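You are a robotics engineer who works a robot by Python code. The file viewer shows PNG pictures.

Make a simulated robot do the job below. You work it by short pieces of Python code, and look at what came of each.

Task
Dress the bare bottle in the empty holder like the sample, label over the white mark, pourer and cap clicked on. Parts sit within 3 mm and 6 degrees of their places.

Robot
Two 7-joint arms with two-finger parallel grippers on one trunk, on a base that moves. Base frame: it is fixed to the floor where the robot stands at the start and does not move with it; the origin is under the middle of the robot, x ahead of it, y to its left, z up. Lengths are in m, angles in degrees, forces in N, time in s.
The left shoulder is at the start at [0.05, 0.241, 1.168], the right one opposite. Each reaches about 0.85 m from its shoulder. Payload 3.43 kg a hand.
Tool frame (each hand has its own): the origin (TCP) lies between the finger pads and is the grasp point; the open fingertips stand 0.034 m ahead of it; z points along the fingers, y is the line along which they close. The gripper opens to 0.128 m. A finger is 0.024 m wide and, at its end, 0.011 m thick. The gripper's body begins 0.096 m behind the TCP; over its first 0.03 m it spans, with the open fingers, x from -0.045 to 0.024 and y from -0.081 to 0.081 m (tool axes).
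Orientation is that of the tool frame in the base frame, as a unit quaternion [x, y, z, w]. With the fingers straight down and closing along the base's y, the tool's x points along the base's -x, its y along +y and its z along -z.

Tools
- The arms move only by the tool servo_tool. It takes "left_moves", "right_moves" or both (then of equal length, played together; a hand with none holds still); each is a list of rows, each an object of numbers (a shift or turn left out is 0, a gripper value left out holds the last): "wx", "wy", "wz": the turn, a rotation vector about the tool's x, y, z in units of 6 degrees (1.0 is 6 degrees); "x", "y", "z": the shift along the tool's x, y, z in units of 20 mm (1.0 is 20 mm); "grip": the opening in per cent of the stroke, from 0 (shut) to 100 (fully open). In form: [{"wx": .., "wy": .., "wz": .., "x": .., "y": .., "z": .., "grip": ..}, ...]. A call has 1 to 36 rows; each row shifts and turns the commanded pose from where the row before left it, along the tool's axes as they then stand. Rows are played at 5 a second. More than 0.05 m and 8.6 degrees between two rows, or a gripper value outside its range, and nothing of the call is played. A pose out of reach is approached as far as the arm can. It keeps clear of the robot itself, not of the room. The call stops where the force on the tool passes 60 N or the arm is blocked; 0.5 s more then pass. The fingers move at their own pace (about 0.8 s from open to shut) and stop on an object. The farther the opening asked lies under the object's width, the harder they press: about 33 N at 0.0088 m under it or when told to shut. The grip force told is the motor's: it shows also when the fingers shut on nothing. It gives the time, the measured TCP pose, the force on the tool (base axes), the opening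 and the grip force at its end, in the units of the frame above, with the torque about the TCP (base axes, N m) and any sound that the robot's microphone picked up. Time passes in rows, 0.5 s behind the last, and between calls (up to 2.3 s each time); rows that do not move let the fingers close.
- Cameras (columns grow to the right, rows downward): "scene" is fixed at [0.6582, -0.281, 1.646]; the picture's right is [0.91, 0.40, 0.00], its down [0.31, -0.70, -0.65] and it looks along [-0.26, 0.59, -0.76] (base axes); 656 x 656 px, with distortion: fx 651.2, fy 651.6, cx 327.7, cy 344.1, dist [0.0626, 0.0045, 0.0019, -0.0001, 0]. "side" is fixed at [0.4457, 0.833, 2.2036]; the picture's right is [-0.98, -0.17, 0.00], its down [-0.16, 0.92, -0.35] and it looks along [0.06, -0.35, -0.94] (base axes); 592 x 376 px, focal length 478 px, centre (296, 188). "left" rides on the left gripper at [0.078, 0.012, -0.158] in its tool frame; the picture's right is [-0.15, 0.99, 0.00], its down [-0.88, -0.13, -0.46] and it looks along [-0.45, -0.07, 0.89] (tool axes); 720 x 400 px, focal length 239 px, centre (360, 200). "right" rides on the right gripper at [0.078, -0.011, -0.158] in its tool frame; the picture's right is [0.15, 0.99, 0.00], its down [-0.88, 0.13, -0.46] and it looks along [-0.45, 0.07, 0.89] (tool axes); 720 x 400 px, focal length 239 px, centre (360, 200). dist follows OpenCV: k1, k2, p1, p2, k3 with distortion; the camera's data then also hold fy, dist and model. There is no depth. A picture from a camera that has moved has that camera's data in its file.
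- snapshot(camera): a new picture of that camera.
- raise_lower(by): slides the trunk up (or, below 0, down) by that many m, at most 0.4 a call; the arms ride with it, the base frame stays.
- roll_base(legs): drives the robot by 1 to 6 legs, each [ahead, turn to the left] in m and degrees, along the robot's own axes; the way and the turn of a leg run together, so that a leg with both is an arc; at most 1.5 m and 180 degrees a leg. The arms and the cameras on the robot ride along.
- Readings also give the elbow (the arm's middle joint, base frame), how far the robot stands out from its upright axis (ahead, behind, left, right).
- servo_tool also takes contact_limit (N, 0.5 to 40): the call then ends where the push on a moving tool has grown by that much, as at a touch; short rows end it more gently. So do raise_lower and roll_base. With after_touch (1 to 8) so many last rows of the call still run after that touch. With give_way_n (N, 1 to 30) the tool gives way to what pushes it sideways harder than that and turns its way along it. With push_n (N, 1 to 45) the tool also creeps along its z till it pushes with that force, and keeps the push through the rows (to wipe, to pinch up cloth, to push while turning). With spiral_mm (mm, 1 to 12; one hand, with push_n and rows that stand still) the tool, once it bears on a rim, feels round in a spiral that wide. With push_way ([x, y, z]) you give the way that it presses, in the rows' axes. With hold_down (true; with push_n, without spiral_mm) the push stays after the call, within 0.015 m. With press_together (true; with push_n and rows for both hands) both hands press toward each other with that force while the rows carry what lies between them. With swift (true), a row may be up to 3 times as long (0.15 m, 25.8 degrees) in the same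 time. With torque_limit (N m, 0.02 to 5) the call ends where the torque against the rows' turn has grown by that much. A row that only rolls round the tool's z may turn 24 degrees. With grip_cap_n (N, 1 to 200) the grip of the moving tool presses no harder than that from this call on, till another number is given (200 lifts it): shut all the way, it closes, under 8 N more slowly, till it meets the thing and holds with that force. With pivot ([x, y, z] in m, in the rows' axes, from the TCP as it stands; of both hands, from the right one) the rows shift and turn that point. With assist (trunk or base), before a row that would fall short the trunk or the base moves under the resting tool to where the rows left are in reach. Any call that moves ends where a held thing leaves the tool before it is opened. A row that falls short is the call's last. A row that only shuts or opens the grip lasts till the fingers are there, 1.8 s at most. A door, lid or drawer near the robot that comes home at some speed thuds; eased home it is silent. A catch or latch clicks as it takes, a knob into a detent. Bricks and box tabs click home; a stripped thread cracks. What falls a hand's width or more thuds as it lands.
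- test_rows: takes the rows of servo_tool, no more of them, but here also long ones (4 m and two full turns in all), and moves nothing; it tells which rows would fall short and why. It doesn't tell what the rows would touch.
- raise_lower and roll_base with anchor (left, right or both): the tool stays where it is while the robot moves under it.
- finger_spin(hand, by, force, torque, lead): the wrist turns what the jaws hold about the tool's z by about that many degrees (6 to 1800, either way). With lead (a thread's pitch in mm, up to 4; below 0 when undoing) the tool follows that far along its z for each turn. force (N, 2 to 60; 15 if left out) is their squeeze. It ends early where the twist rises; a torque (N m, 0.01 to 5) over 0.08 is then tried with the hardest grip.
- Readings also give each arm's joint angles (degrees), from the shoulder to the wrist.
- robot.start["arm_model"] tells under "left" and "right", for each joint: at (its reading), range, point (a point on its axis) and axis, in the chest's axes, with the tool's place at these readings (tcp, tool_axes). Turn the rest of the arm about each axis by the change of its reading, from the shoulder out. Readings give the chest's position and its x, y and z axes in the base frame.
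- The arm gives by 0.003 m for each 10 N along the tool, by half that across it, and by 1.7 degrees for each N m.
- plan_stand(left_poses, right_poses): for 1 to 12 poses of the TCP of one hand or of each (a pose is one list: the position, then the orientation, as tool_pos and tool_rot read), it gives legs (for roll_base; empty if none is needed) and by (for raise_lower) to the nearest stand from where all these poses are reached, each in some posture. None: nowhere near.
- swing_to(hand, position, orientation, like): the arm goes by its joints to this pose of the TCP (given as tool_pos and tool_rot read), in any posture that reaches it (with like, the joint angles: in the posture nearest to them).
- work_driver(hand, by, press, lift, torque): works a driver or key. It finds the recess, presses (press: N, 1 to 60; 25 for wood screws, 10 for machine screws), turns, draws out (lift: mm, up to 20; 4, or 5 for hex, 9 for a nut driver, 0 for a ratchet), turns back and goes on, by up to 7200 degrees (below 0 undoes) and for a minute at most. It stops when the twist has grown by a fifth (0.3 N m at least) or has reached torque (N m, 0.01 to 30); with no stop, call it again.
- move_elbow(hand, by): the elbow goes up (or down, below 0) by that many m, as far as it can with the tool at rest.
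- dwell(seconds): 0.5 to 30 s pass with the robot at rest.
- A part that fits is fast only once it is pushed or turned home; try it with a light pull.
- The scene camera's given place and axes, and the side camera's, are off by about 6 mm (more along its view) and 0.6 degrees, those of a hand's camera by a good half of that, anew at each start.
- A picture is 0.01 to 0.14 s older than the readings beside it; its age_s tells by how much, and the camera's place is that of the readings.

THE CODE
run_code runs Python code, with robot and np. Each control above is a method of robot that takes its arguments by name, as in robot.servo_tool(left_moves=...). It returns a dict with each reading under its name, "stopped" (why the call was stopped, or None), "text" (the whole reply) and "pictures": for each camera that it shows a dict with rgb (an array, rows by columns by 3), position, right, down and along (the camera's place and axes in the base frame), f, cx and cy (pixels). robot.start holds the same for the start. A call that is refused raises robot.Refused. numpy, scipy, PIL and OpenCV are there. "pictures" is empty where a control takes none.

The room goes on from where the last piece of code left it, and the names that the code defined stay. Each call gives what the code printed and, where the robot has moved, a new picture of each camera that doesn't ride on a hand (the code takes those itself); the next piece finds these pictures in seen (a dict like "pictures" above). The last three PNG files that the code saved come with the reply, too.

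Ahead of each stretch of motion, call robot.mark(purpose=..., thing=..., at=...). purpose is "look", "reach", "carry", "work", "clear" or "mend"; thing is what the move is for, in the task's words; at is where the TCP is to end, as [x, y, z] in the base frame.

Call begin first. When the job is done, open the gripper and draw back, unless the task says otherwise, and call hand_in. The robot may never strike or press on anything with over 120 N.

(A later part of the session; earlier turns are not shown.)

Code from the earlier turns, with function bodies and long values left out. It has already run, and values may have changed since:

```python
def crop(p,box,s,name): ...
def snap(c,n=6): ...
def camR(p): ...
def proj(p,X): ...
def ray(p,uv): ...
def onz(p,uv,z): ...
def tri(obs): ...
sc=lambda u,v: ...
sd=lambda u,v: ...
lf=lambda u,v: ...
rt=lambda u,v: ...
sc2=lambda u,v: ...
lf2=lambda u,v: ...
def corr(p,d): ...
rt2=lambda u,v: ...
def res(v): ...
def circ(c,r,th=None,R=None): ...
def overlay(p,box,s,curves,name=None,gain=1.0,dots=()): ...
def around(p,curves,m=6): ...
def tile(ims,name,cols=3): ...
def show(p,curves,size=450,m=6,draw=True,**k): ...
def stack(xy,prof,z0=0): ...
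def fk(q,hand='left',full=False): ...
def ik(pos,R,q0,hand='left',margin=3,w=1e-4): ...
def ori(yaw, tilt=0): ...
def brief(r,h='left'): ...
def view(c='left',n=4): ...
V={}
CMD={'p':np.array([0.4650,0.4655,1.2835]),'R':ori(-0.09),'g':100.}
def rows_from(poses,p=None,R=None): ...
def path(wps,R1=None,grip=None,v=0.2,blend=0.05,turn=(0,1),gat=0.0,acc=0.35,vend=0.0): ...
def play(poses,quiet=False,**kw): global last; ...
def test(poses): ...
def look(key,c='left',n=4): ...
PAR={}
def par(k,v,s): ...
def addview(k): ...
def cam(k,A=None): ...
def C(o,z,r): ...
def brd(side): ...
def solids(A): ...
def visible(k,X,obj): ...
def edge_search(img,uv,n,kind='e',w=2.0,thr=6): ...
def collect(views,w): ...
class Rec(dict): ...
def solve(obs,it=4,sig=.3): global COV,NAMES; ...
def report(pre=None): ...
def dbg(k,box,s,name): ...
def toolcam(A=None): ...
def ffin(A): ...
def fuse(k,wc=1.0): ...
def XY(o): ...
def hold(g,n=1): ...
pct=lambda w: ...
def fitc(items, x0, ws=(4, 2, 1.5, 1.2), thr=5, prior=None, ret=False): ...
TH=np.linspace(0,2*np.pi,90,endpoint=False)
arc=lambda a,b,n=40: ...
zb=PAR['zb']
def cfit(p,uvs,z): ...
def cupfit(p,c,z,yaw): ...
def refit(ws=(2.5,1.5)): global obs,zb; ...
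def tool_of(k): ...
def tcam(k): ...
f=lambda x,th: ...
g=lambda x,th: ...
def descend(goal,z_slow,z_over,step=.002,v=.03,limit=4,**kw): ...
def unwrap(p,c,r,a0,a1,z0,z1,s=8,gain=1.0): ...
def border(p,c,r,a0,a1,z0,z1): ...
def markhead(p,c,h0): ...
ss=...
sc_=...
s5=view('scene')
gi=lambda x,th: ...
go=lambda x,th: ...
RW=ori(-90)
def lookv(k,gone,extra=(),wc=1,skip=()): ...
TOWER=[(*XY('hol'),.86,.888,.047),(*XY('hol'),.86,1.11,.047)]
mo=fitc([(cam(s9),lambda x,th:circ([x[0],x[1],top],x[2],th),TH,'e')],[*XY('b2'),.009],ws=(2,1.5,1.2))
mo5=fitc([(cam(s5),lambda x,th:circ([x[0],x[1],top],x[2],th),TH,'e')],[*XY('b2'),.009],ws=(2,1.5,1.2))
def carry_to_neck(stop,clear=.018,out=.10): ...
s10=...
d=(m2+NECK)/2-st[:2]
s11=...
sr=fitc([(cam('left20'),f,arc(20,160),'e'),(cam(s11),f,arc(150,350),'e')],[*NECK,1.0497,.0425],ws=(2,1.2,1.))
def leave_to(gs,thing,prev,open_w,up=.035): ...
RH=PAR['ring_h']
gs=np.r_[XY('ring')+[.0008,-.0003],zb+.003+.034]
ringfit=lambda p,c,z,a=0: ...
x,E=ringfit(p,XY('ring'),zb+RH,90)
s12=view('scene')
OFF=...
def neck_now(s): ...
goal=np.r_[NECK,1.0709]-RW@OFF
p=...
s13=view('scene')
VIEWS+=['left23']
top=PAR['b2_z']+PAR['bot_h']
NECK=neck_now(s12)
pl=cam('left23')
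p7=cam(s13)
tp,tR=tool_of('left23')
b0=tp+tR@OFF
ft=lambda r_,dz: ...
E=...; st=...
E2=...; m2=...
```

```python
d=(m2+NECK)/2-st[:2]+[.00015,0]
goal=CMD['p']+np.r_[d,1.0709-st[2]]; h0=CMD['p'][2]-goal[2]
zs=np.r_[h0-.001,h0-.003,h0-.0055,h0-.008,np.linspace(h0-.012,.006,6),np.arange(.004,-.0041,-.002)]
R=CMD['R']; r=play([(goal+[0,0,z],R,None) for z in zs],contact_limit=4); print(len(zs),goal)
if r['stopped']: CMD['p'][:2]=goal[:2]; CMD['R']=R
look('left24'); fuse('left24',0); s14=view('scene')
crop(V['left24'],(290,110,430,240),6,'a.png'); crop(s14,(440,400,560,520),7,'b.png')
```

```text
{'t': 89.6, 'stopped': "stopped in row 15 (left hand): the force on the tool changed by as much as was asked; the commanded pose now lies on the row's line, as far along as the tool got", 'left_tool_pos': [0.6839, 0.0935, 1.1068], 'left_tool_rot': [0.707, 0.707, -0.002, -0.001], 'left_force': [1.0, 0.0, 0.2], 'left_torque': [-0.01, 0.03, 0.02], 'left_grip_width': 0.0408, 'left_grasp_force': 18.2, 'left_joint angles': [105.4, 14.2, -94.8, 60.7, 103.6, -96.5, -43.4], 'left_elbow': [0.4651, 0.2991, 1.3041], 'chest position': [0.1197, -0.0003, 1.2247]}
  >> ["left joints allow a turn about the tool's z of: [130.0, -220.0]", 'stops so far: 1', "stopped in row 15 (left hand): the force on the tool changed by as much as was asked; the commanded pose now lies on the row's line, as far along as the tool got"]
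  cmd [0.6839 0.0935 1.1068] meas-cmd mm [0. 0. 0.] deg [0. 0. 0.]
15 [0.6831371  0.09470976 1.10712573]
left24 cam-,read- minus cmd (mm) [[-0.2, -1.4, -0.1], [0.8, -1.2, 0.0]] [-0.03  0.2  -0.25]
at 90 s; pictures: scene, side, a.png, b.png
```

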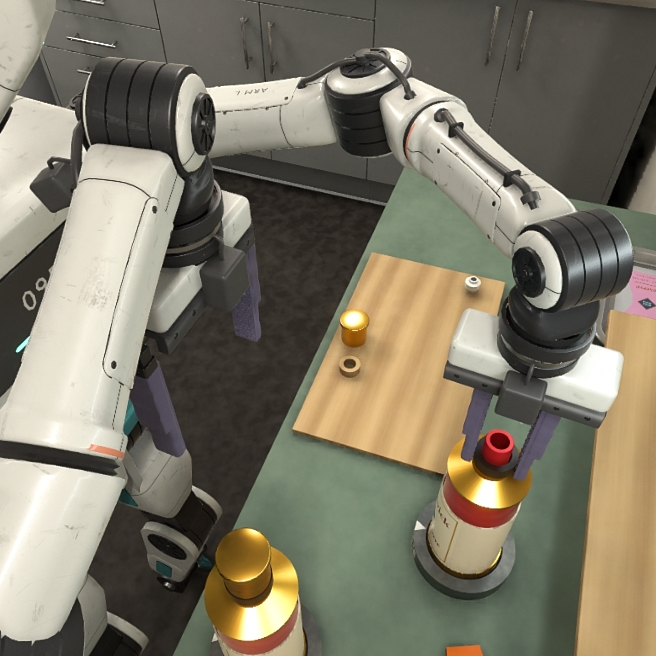

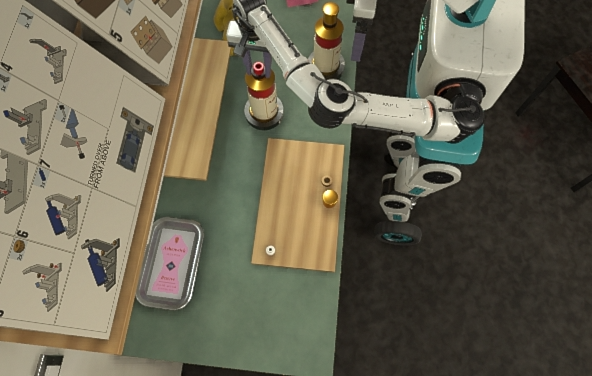

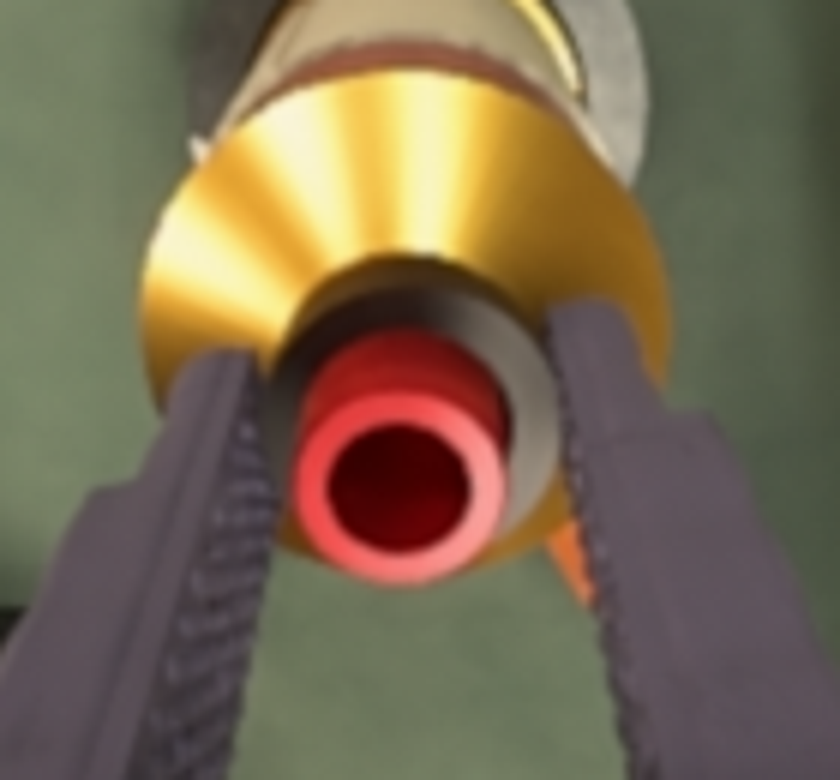

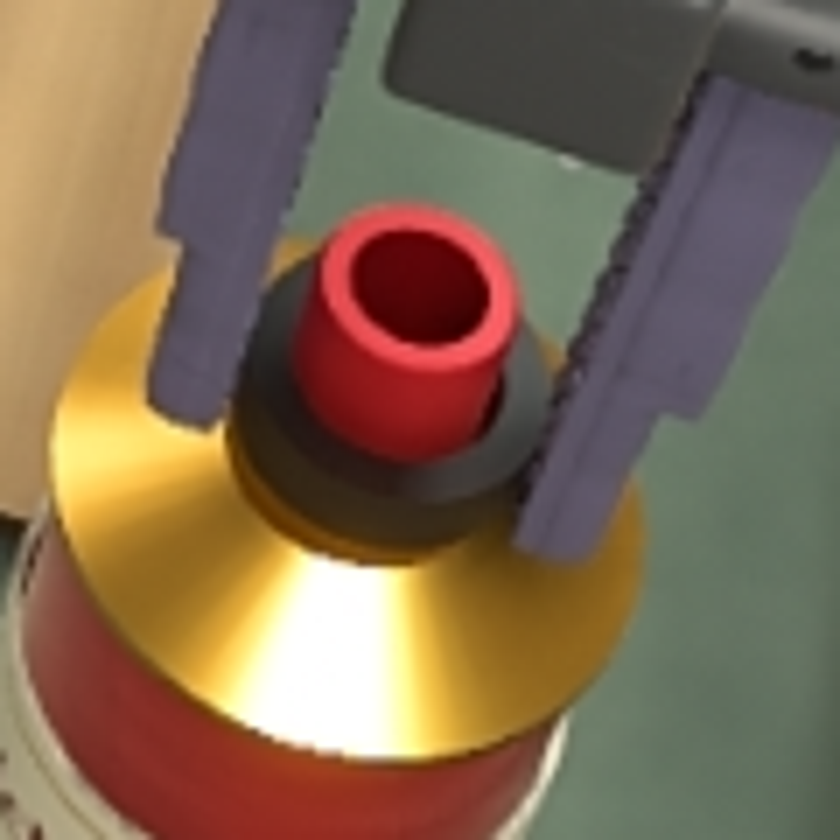

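```python
gs=np.r_[XY('pou')+[.0008,0],zb+.012+.0362]
leave_to(gs,'pourer','black neck ring',.054,up=.028)
p=lookv('left25',{'bas','bot','slv','b2','sam','hol','sho','ring'},TOWER)
PH,PF=PAR['pou_h'],PAR['pou_hf']
def poufit(p,c,z0,sg,a):
    return fitc([(p,lambda x,th:circ([x[0],x[1],z0+sg*PH],x[2],th),TH,'e'),(p,lambda x,th:circ([x[3],x[4],z0+sg*PF],x[5],th),np.r_[arc(a+110,a+250),arc(a-60,a+60)],'e')],[*c,.0045,*c,.0129],ws=(2.,1.5,1.2),ret=True)
x,E=poufit(p,XY('pou'),zb,1,90); print(XY('pou'))
s15=view('scene')
if np.linalg.norm(x[:2]-XY('pou'))<.002 and min(map(len,E))>30:
    VIEWS+=['left25']; refit(); top=PAR['b2_z']+PAR['bot_h']; PH,PF=PAR['pou_h'],PAR['pou_hf']
    tp,tR=tool_of('left25'); o=tR.T@(np.r_[XY('pou'),zb]-tp); print('before closing',o.round(4))
    if abs(o[1])<.0015:
        r=play(hold(0),grip_cap_n=32); look('left26'); fuse('left26',.3)
        xt,E=poufit(tcam('left26'),[o[0],0],o[2],-1,0); OFF=np.r_[xt[:2],o[2]]; print('pourer bottom in tool',OFF.round(4)); p=cam('left26')
overlay(p,(290,110,430,240),6,[],'a.png',dots=E); crop(s15,(440,400,560,520),7,'b.png'); crop(view('scene'),(445,255,505,315),12,'c.png')
```

```text
17
{'t': 94.2, 'stopped': None, 'left_tool_pos': [0.5763, 0.5397, 0.9049], 'left_tool_rot': [0.709, 0.706, -0.002, -0.002], 'left_force': [-0.2, -0.4, -0.8], 'left_torque': [0.01, 0.01, 0.03], 'left_grip_width': 0.054, 'left_grasp_force': 0.1, 'left_joint angles': [88.4, 71.8, -103.8, 73.9, 93.9, -75.3, -88.3], 'left_elbow': [0.2843, 0.5285, 1.22], 'chest position': [0.1199, -0.0003, 1.2249]}
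  >> ["left joints allow a turn about the tool's z of: [80.0, -260.0]", 'stops so far: 1']
  cmd [0.5766 0.5411 0.9055] meas-cmd mm [-0.3 -1.4 -0.6] deg [-0.    0.32 -0.24]
left25 cam-,read- minus cmd (mm) [[0.5, -1.4, 1.1], [-0.3, -1.4, -0.6]] [ 0.06  0.14 -0.2 ]
fit [575.56 542.3    4.49 575.58 542.23  12.85] n [90, 76] med px 0.05
[0.57575879 0.54106052]
before closing [ 0.0018 -0.0009  0.0491]
{'t': 95.2, 'stopped': None, 'left_tool_pos': [0.5761, 0.5402, 0.9048], 'left_tool_rot': [0.709, 0.706, -0.002, -0.002], 'left_force': [0.0, 0.7, -0.1], 'left_torque': [-0.02, 0.04, -0.03], 'left_grip_width': 0.0244, 'left_grasp_force': 33.2, 'left_joint angles': [88.4, 71.8, -103.8, 73.9, 93.9, -75.3, -88.4], 'left_elbow': [0.2843, 0.5285, 1.22], 'chest position': [0.1198, -0.0003, 1.2249]}
  >> ["left joints allow a turn about the tool's z of: [80.0, -260.0]", 'stops so far: 1']
  cmd [0.5766 0.5411 0.9055] meas-cmd mm [-0.5 -0.9 -0.7] deg [-0.    0.32 -0.24]
left26 cam-,read- minus cmd (mm) [[0.3, -0.9, 1.0], [-0.5, -0.9, -0.7]] [ 0.07  0.12 -0.19]
fit [ 1.08 -0.02  4.53  1.11  0.01 12.94] n [90, 69] med px 0.07
pourer bottom in tool [ 0.0011 -0.      0.0491]
at 95 s; pictures: scene, side, a.png, b.png, c.png
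```

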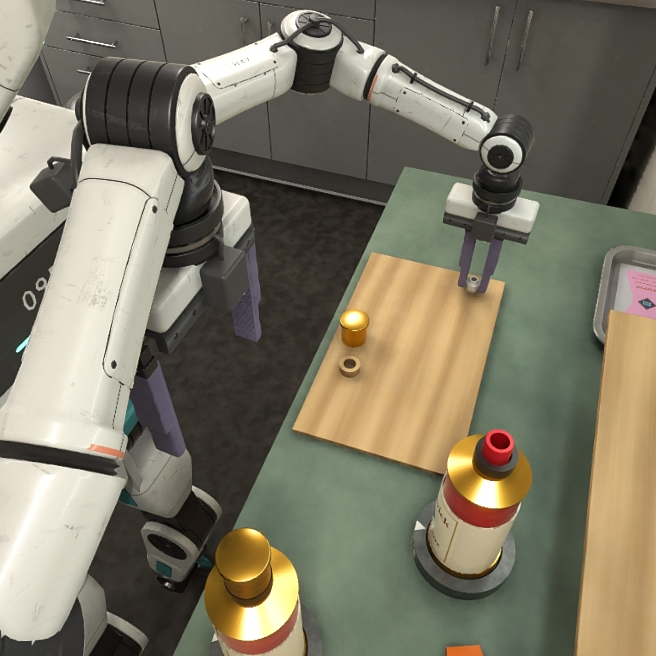

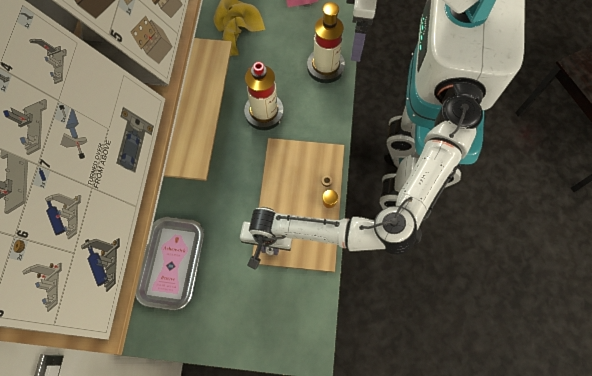

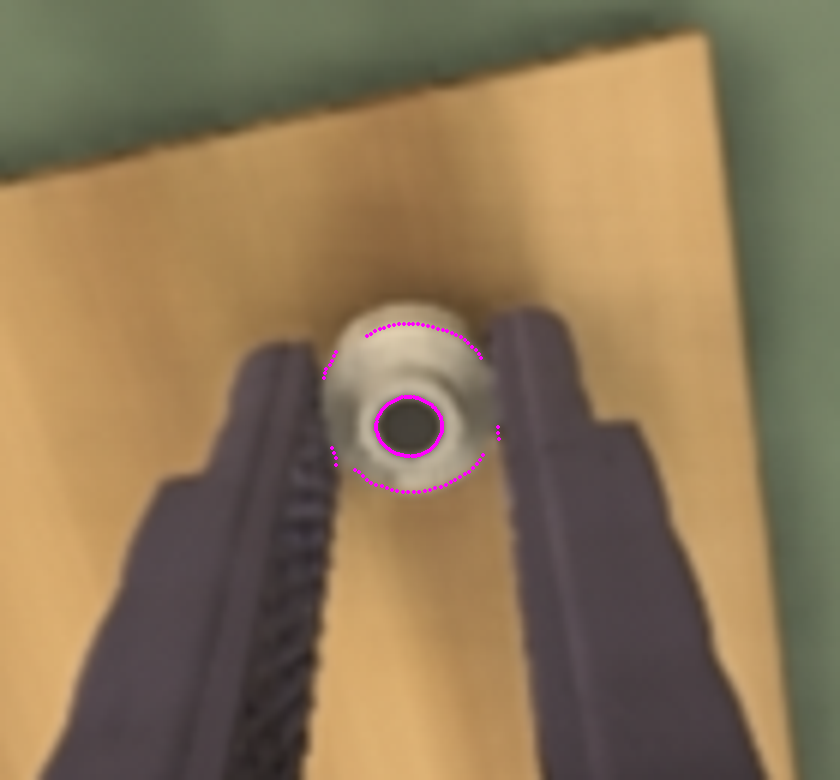

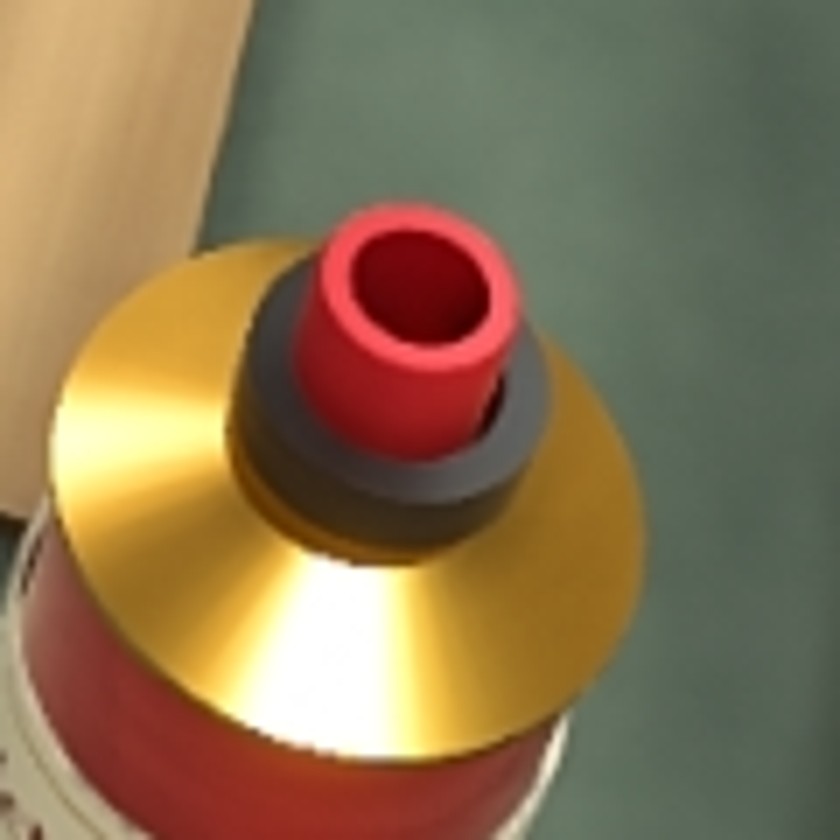

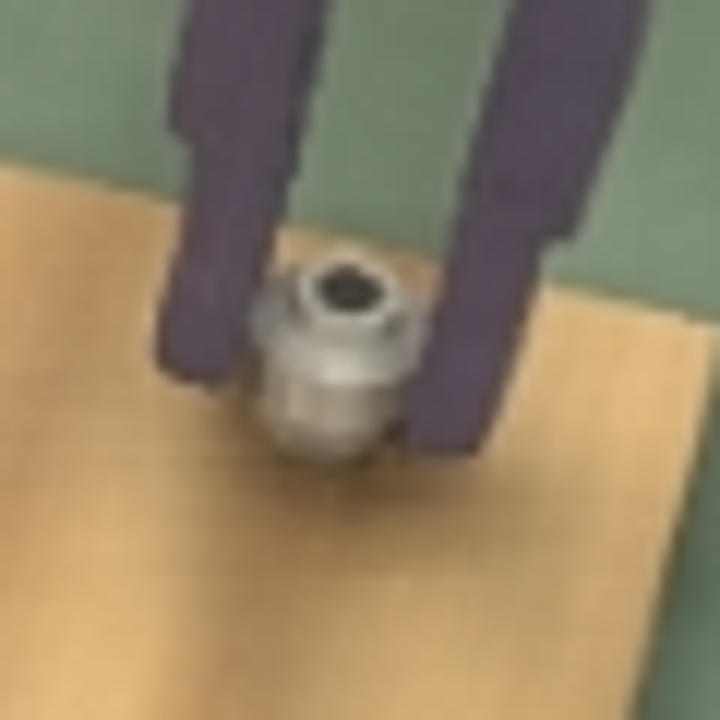

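```python
NECK=neck_now(s15); print(NECK)
goal=np.r_[NECK,top-.010]-RW@OFF
robot.mark(purpose='carry',thing='pourer',at=goal.tolist())
N0=NECK.copy(); NECK=N0+[.0008,.0006]; ps=carry_to_neck(.005,clear=.014); NECK=N0
play(ps)
p=lookv('left27',{'bas','bot','slv','sho','sam','ring','pou'},[(*NECK,.86,1.05,.046),(*NECK,1.10,1.13,.024)],skip=['b2','hol_i']); s16=view('scene')
VIEWS+=['left27']; refit(); top=PAR['b2_z']+PAR['bot_h']; NECK=neck_now(s15)
pl=cam('left27'); p7=cam(s16); tp,tR=tool_of('left27'); b0=tp+tR@OFF; print('tool',tp.round(4),'pred',b0.round(4),'neck',NECK.round(4),top)
xt2,_=poufit(tcam('left27'),OFF[:2],OFF[2],-1,0)
def pou3(pl,p7,b0):
    return fitc([(pl,ft(.0045,PH),TH,'e'),(pl,ft(.0129,PF),arc(210,330),'e'),(p7,ft(.0045,PH),TH,'e'),(p7,ft(.0129,PF),arc(30,150),'e')],b0,ws=(2,1.2,1.),ret=True)
st,E=pou3(pl,p7,b0)
m2,E2=fitc([(pl,lambda x,th:circ([x[0],x[1],top-.0005],.0135,th),arc(45,135),'e'),(p7,lambda x,th:circ([x[0],x[1],top],.0093,th),arc(210,330),'e')],NECK,ws=(1.5,1.2),ret=True)
overlay(pl,(320,130,400,200),11,stack(NECK,[(top,.0135),(top,.0092)]),'a.png',dots=E[:2]+E2[:1]); overlay(p7,(470,400,540,470),11,stack(NECK,[(top,.0092)]),'b.png',dots=E[2:]+E2[1:])
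```

```text
fit [682.05  94.69   9.4 ] n [90] med px 0.05
fit [682.11  94.93   9.37] n [90] med px 0.06
[0.68206053 0.09476559]
{'t': 99.5, 'stopped': None, 'left_tool_pos': [0.682, 0.0932, 1.1571], 'left_tool_rot': [0.708, 0.706, 0.0, 0.003], 'left_force': [-0.8, 0.6, 0.5], 'left_torque': [-0.04, -0.02, -0.01], 'left_grip_width': 0.0244, 'left_grasp_force': 33.4, 'left_joint angles': [109.3, 12.2, -92.3, 55.9, 104.7, -101.8, -45.1], 'left_elbow': [0.4616, 0.2845, 1.3245], 'chest position': [0.1198, -0.0003, 1.225]}
  >> ["left joints allow a turn about the tool's z of: [120.0, -220.0]", 'stops so far: 1']
  cmd [0.6829 0.0943 1.1587] meas-cmd mm [-0.9 -1.1 -1.6] deg [-0.24 -0.24 -0.16]
left27 cam-,read- minus cmd (mm) [[-1.3, -1.0, -1.2], [-0.9, -1.1, -1.6]] [-0.01 -0.07 -0.21]
fit [682.08  94.73   9.4 ] n [90] med px 0.05
fit [682.14  94.97   9.37] n [90] med px 0.06
tool [0.6822 0.0931 1.1576] pred [0.6823 0.0941 1.1085] neck [0.6821 0.0948] 1.1045224518596335
fit [ 1.04  0.02  4.57  0.97  0.08 12.95] n [90, 69] med px 0.06
fit [ 682.31   94.03 1108.4 ] n [90, 40, 90, 39] med px 0.15
fit [681.95  94.49] n [35, 40] med px 0.12
at 99 s; pictures: scene, side, a.png, b.png
```

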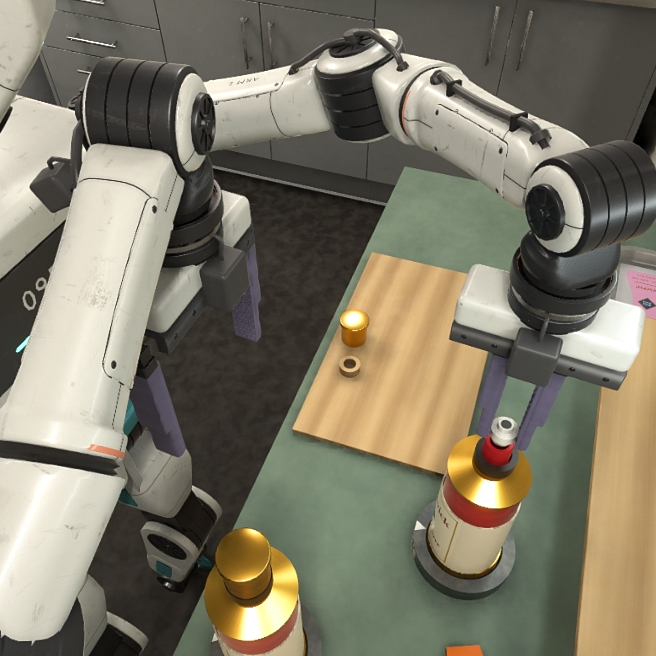

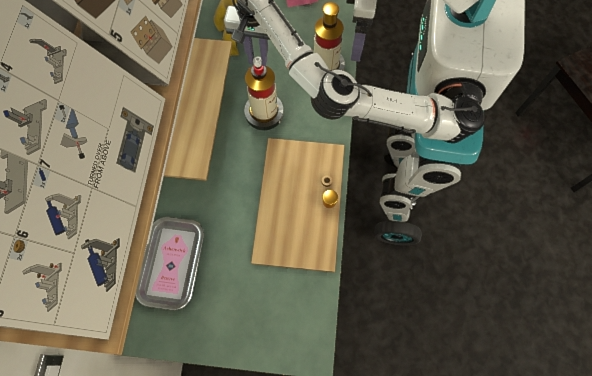

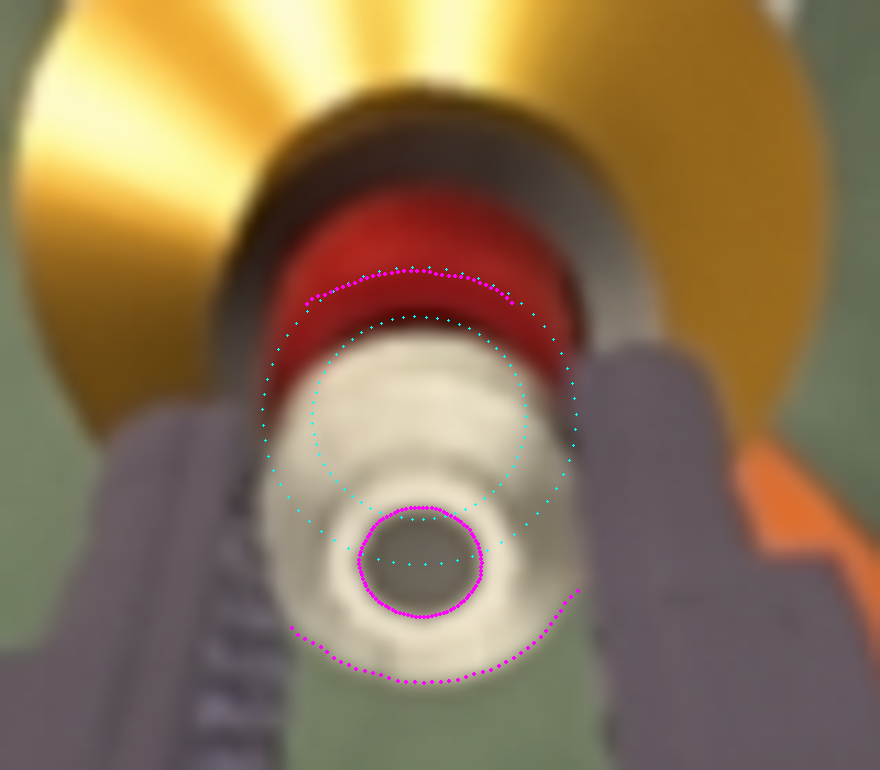

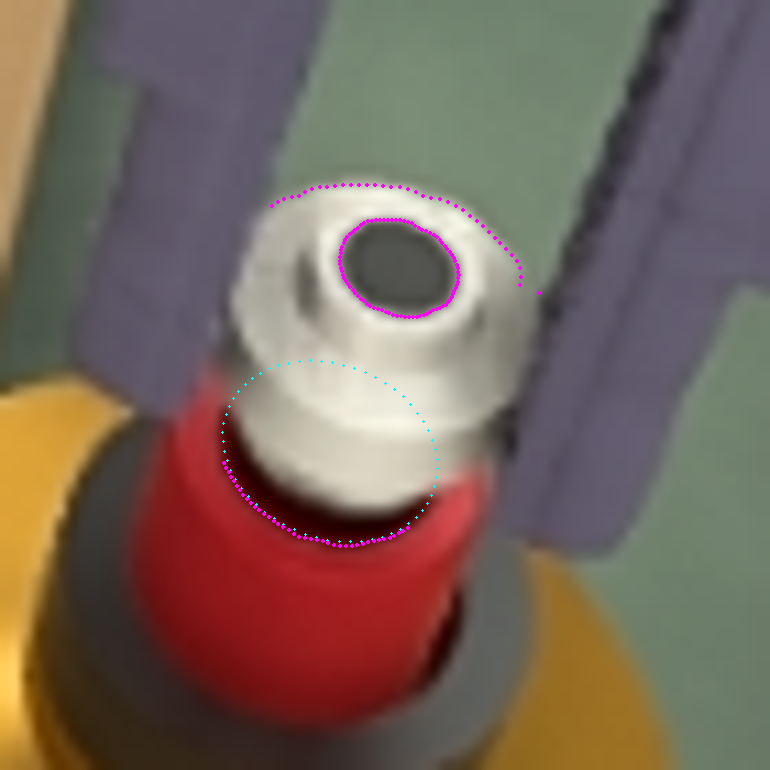

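```python
d=(m2+NECK)/2-st[:2]; c=CMD['p'].copy(); ZTOP=c[2]-(st[2]-top)   # commanded z at which the stem's end is level with the rim
g=np.r_[c[:2]+d,ZTOP]
R=CMD['R']; r=play([(g+[0,0,z],R,None) for z in np.r_[.003,np.arange(.0015,-.0136,-.0015)]],contact_limit=6)
if r['stopped']: CMD['p'][:2]=g[:2]; CMD['R']=R
look('left28'); fuse('left28',0); s17=view('scene')
for i in range(6): par(f'v_left28_{i}',0,.0005 if i<3 else np.radians(.08))
tp,tR=tool_of('left28'); st,E=pou3(cam('left28'),cam(s17),np.r_[NECK,(tp+tR@OFF)[2]]); print('stem depth mm',(top-st[2])*1000)
crop(V['left28'],(320,130,400,200),11,'a.png'); crop(s17,(465,405,535,475),11,'b.png')
```

```text
{'t': 102.3, 'stopped': None, 'left_tool_pos': [0.6831, 0.094, 1.1424], 'left_tool_rot': [0.708, 0.707, -0.002, 0.002], 'left_force': [0.5, -0.3, 4.9], 'left_torque': [-0.04, 0.14, 0.0], 'left_grip_width': 0.0244, 'left_grasp_force': 32.6, 'left_joint angles': [107.8, 13.4, -92.3, 58.1, 104.0, -100.4, -44.4], 'left_elbow': [0.4606, 0.2903, 1.3196], 'chest position': [0.1196, -0.0004, 1.225]}
  >> ["left joints allow a turn about the tool's z of: [120.0, -220.0]", 'heard: snap', 'stops so far: 1']
  cmd [0.6826 0.0949 1.1413] meas-cmd mm [ 0.5 -0.9  1.1] deg [-0.32 -0.   -0.08]
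left28 cam-,read- minus cmd (mm) [[-2.6, -1.0, 1.6], [0.5, -0.9, 1.1]] [-0.23  0.05 -0.11]
fit [ 681.61   95.25 1094.46] n [90, 38, 90, 38] med px 0.09
stem depth mm 10.065161970166825
at 102 s; pictures: scene, side, a.png, b.png
```

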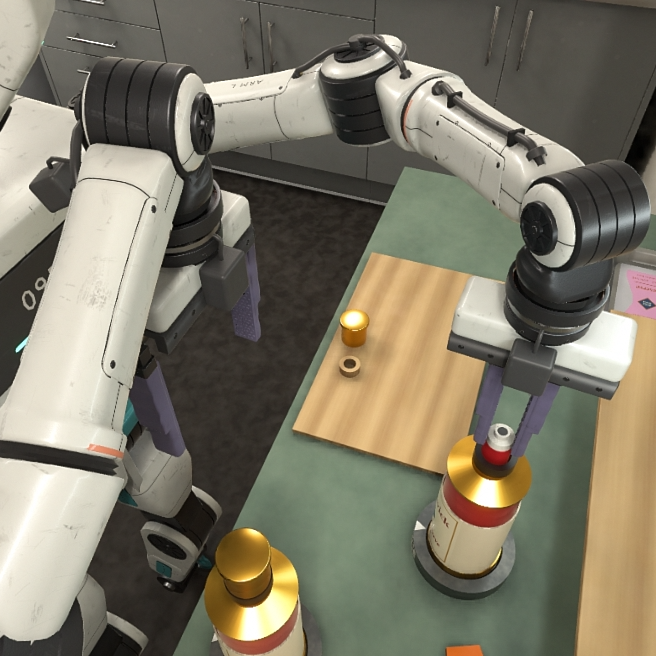

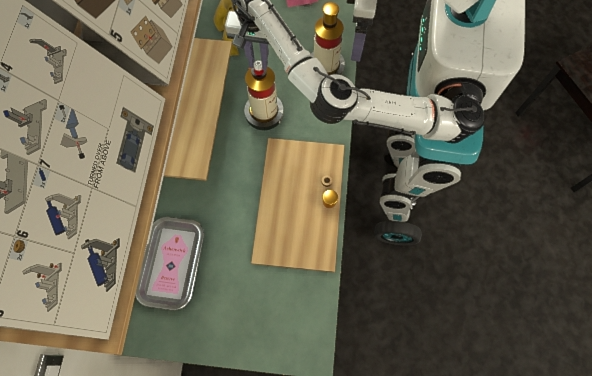

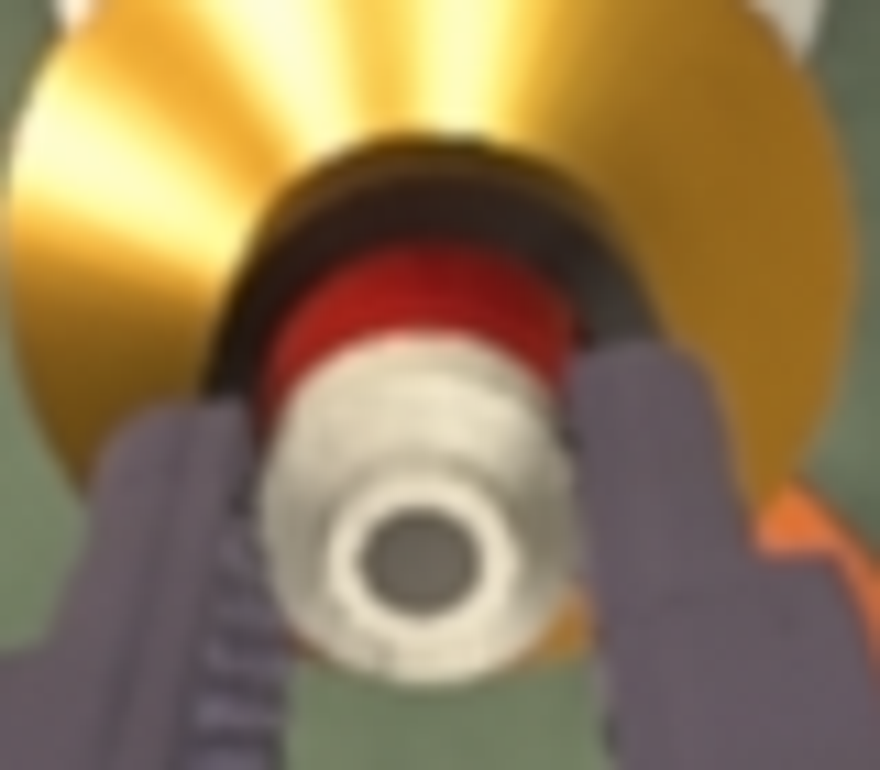

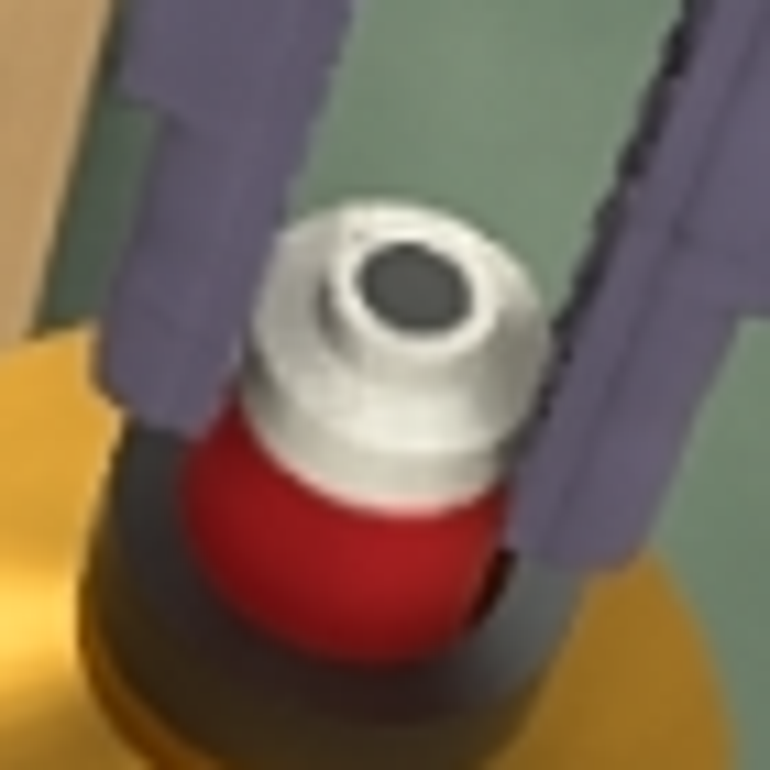

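```python
robot.mark(purpose='work',thing='pourer',at=CMD['p'].tolist())
c=CMD['p'].copy(); R=CMD['R']
r=play([(c+[0,0,z],R,None) for z in [-.001,-.002,-.002,0,.002,.0032,.0036,.0036,.0036,.0036]])
look('left29'); fuse('left29',0); s18=view('scene')
st2,E=pou3(cam('left29'),cam(s18),st); print('stem depth mm',(top-st2[2])*1000)
```

```text
{'t': 104.3, 'stopped': None, 'left_tool_pos': [0.6829, 0.0935, 1.1425], 'left_tool_rot': [0.708, 0.707, -0.002, 0.0], 'left_force': [0.3, 0.4, -2.6], 'left_torque': [-0.03, 0.1, 0.02], 'left_grip_width': 0.0244, 'left_grasp_force': 32.7, 'left_joint angles': [107.8, 13.3, -92.2, 58.0, 104.0, -100.6, -44.3], 'left_elbow': [0.4651, 0.2923, 1.3191], 'chest position': [0.12, -0.0003, 1.2249]}
  >> ["left joints allow a turn about the tool's z of: [120.0, -220.0]", 'stops so far: 1']
  cmd [0.6826 0.0949 1.1449] meas-cmd mm [ 0.3 -1.4 -2.4] deg [-0.16  0.16 -0.08]
left29 cam-,read- minus cmd (mm) [[-2.3, -0.7, -1.4], [0.3, -1.4, -2.4]] [-0.17  0.19 -0.2 ]
fit [ 681.49   94.92 1094.15] n [90, 40, 90, 39] med px 0.12
stem depth mm 10.368059769119808
at 104 s; pictures: scene, side
```

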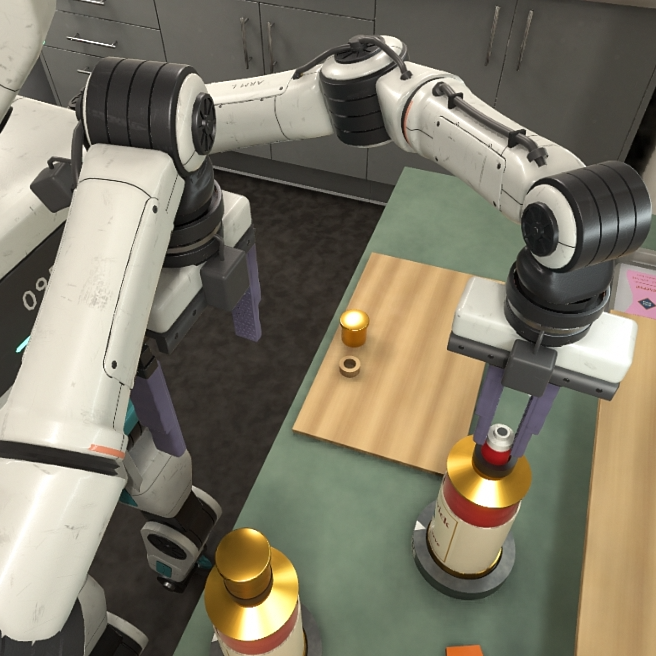

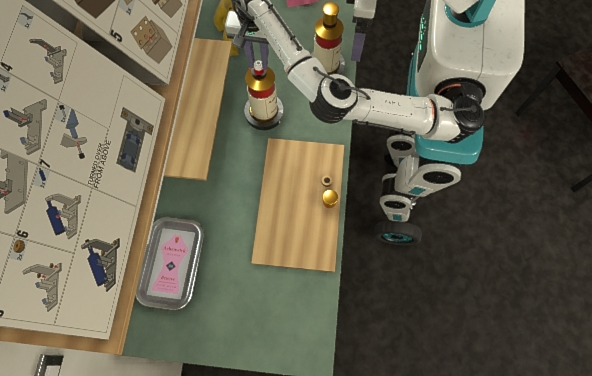

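```python
gs=np.r_[XY('cap')+[.0012,0],zb+.028+.036]
c=CMD['p'].copy(); t=robot.test_rows(left_moves=rows_from(path([c+[0,0,.02],c+[-.003,.09,.02],gs+[0,0,.07],gs],RW,v=.22,blend=[.02,.04,.045])))['text']; print(t); assert 'every row' in t
leave_to(gs,'gold cap','pourer',.062,up=.02)
p=lookv('left30',{'bas','bot','slv','b2','sam','hol','sho','ring','pou'},TOWER)
CHt=PAR['cap_ht']
def capfit(p,c,z0,sg,a):
    return fitc([(p,lambda x,th:circ([x[0],x[1],z0+sg*CHt],PAR['cap_rt'],th),arc(a+100,a+260),'e'),(p,lambda x,th:circ([x[2],x[3],z0],PAR['cap_r'],th),arc(a-60,a+70),'e')],[*c,*c],ws=(2.5,1.5,1.2),ret=True)
x,E=capfit(p,XY('cap'),zb,1,90); print(XY('cap'))
s19=view('scene'); d19=view('side')
if np.linalg.norm(x[:2]-XY('cap'))<.0025 and min(map(len,E))>25:
    VIEWS+=['left30']; refit(); top=PAR['b2_z']+PAR['bot_h']; CHt=PAR['cap_ht']
    tp,tR=tool_of('left30'); o=tR.T@(np.r_[XY('cap'),zb]-tp); print('before closing',o.round(4))
    if abs(o[1])<.0018:
        r=play(hold(0),grip_cap_n=32); look('left31'); fuse('left31',.3)
        xt,E=capfit(tcam('left31'),[o[0],0],o[2],-1,0); OFF=np.r_[xt[2:4],o[2]]; print('cap bottom in tool',OFF.round(4)); p=cam('left31')
overlay(p,(270,100,450,250),6,[],'a.png',dots=E); crop(s19,(440,400,560,520),7,'b.png')
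```

```text
every row is in reach
16
{'t': 108.6, 'stopped': None, 'left_tool_pos': [0.4318, 0.3627, 0.9195], 'left_tool_rot': [0.709, 0.706, -0.002, 0.0], 'left_force': [1.1, 0.2, 0.0], 'left_torque': [0.02, 0.0, 0.03], 'left_grip_width': 0.0624, 'left_grasp_force': 0.1, 'left_joint angles': [91.4, 87.2, -106.5, 129.4, 80.6, -78.3, -47.0], 'left_elbow': [0.2056, 0.5527, 1.2201], 'chest position': [0.1198, -0.0002, 1.2247]}
  >> ["left joints allow a turn about the tool's z of: [120.0, -210.0]", 'stops so far: 1']
  cmd [0.4328 0.3632 0.9211] meas-cmd mm [-1.  -0.5 -1.6] deg [-0.16  0.16 -0.24]
left30 cam-,read- minus cmd (mm) [[-1.4, -2.8, -0.7], [-1.0, -0.5, -1.6]] [-0.23  0.23 -0.24]
fit [431.29 363.   431.77 363.  ] n [39, 39] med px 0.11
[0.43162262 0.36316747]
before closing [ 0.001  -0.0005  0.0635]
{'t': 109.7, 'stopped': None, 'left_tool_pos': [0.4317, 0.3627, 0.9199], 'left_tool_rot': [0.708, 0.706, -0.003, 0.0], 'left_force': [-0.6, -0.4, -0.3], 'left_torque': [0.0, 0.06, 0.03], 'left_grip_width': 0.0448, 'left_grasp_force': 33.3, 'left_joint angles': [91.5, 87.2, -106.5, 129.4, 80.7, -78.4, -47.0], 'left_elbow': [0.2056, 0.5527, 1.2201], 'chest position': [0.1198, -0.0003, 1.2247]}
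  >> ["left joints allow a turn about the tool's z of: [120.0, -210.0]", 'stops so far: 1']
  cmd [0.4328 0.3632 0.9211] meas-cmd mm [-1.1 -0.5 -1.2] deg [-0.24  0.24 -0.16]
left31 cam-,read- minus cmd (mm) [[-1.4, -2.8, -0.3], [-1.1, -0.5, -1.2]] [-0.23  0.23 -0.23]
fit [ 1.1  -0.05  1.12  0.43] n [39, 39] med px 0.1
cap bottom in tool [0.0011 0.0004 0.0635]
at 110 s; pictures: scene, side, a.png, b.png
```

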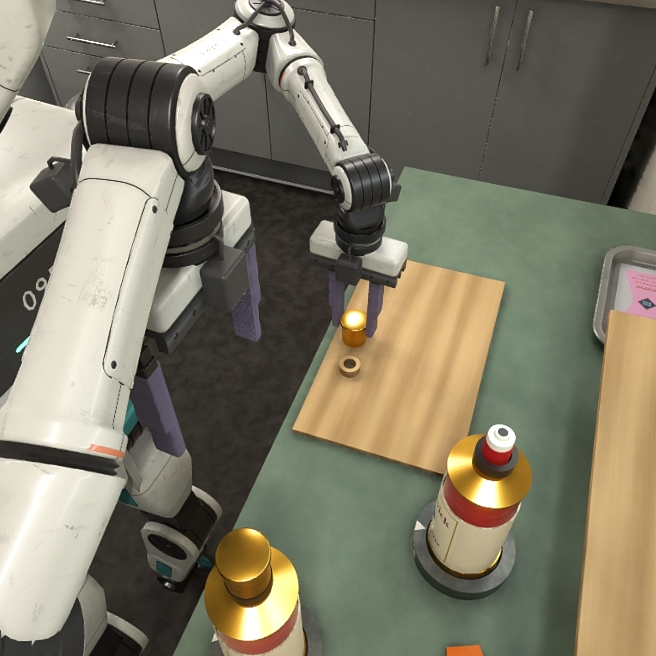

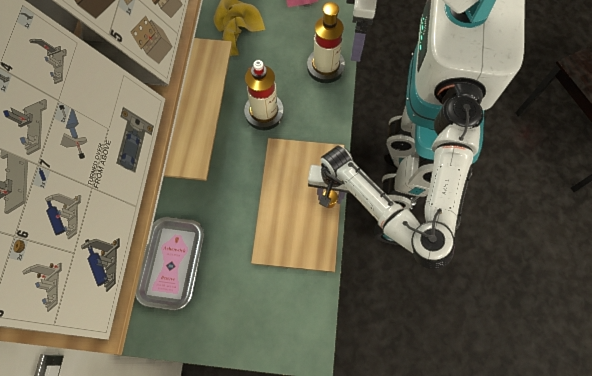

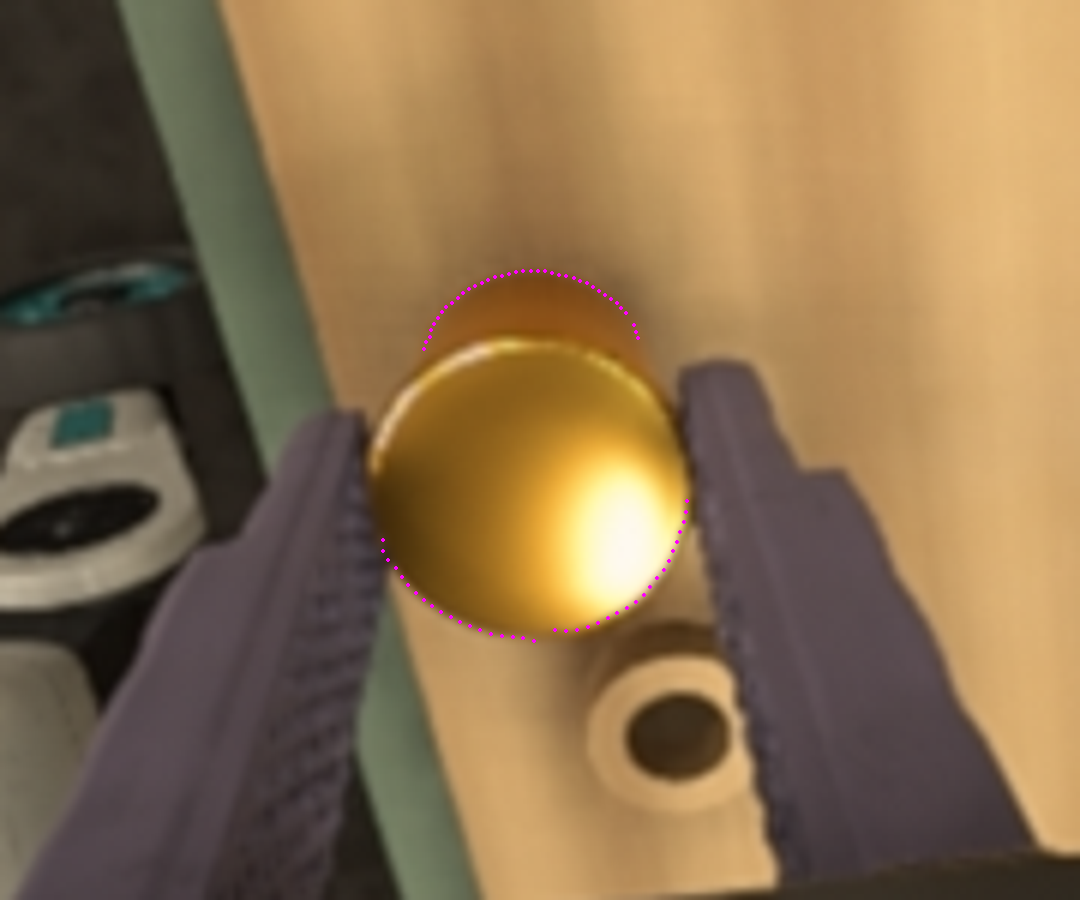

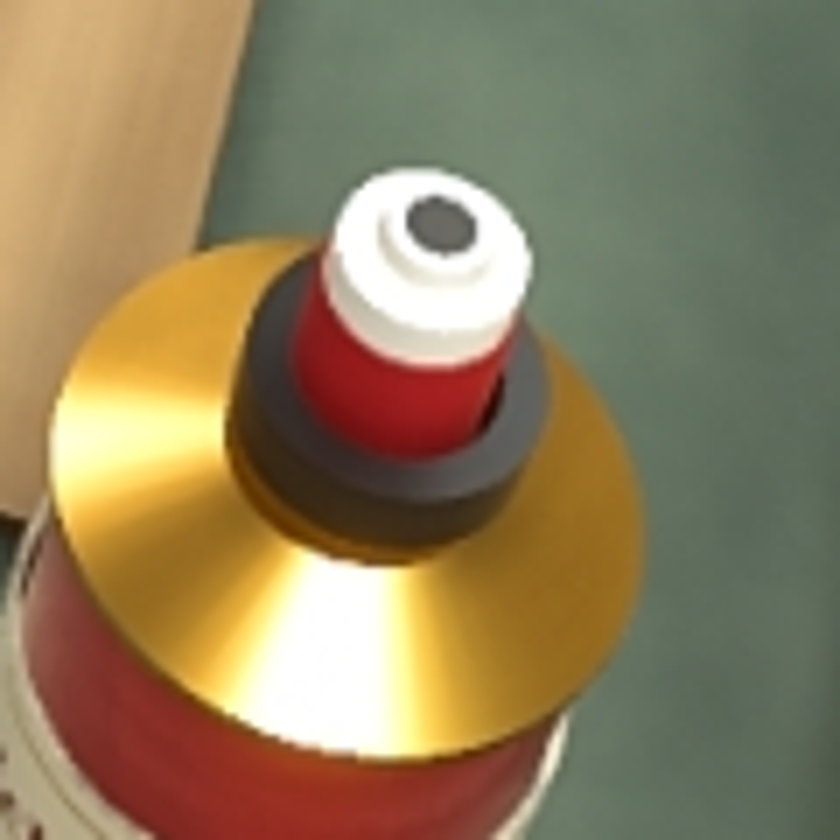

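```python
pz=fitc([(cam(s19),lambda x,th:circ([x[0],x[1],top-.0102+PH],x[2],th),TH,'e')],[*NECK,.0045],ws=(2,1.5,1.2))
NECK=neck_now(s15); print(NECK)
goal=np.r_[NECK,sc_[2]-CHt]-RW@OFF
robot.mark(purpose='carry',thing='gold cap',at=goal.tolist())
N0=NECK.copy(); NECK=N0+[.0006,.0010]; ps=carry_to_neck(.018,clear=.028); NECK=N0
t=robot.test_rows(left_moves=rows_from(ps))['text']; print(t); assert 'every row' in t
play(ps)
p=lookv('left32',{'bas','bot','slv','sho','sam','ring','pou','cap'},[(*NECK,.86,1.05,.046),(*NECK,1.10,1.17,.026)],skip=['b2','hol_i']); s20=view('scene')
VIEWS+=['left32']; refit(); top=PAR['b2_z']+PAR['bot_h']; NECK=neck_now(s15)
pl=cam('left32'); p7=cam(s20); tp,tR=tool_of('left32'); b0=tp+tR@OFF; print('tool',tp.round(4),'pred',b0.round(4),'neck',NECK.round(4),top)
xt2,_=capfit(tcam('left32'),OFF[:2],OFF[2],-1,0)
cb,E=fitc([(pl,ft(PAR['cap_r'],0),arc(30,160),'e'),(p7,ft(PAR['cap_r'],0),arc(200,335),'e')],b0,ws=(2,1.2,1.),ret=True)
ct,E1=fitc([(pl,ft(PAR['cap_rt'],CHt),arc(190,350),'e'),(p7,ft(PAR['cap_rt'],CHt),arc(20,160),'e')],b0,ws=(2,1.2,1.),ret=True)
sr2,E2=fitc([(pl,lambda x,th:circ([x[0],x[1],sr[2]],.0425,th),arc(15,165),'e')],sr[:2],ws=(2,1.2,1.),ret=True)
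overlay(pl,(315,125,405,215),10,[],'a.png',dots=[E[0],E1[0],E2[0]]); overlay(p7,(460,380,560,480),9,[],'b.png',dots=[E[1],E1[1]])
```

```text
fit [681.91  94.49   4.66] n [90] med px 0.05
fit [682.07  94.72   9.4 ] n [90] med px 0.05
fit [682.12  94.96   9.37] n [90] med px 0.06
[0.68207809 0.0947952 ]
every row is in reach
{'t': 113.5, 'stopped': None, 'left_tool_pos': [0.6821, 0.0929, 1.1866], 'left_tool_rot': [0.708, 0.707, 0.0, 0.0], 'left_force': [0.0, 0.3, -0.6], 'left_torque': [0.03, 0.02, 0.02], 'left_grip_width': 0.0448, 'left_grasp_force': 33.0, 'left_joint angles': [112.0, 10.4, -92.2, 51.8, 106.1, -104.6, -47.0], 'left_elbow': [0.4571, 0.2748, 1.3404], 'chest position': [0.1199, -0.0002, 1.2249]}
  >> ["left joints allow a turn about the tool's z of: [120.0, -220.0]", 'stops so far: 1']
  cmd [0.6823 0.0947 1.186 ] meas-cmd mm [-0.2 -1.8  0.6] deg [ 0.    0.   -0.08]
left32 cam-,read- minus cmd (mm) [[-2.1, -1.5, 1.1], [-0.2, -1.8, 0.6]] [ 0.09 -0.06 -0.17]
fit [682.08  94.69   9.4 ] n [90] med px 0.05
fit [682.14  94.93   9.38] n [90] med px 0.06
tool [0.6815 0.0938 1.1861] pred [0.682  0.095  1.1226] neck [0.6821 0.0948] 1.1045615758743434
fit [ 1.19 -0.15  1.65  0.37] n [40, 35] med px 0.17
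fit [ 681.77   94.84 1119.62] n [35, 37] med px 0.1
fit [ 681.33   93.98 1120.71] n [39, 40] med px 0.16
fit [681.58  95.16] n [37] med px 0.12
at 114 s; pictures: scene, side, a.png, b.png
```

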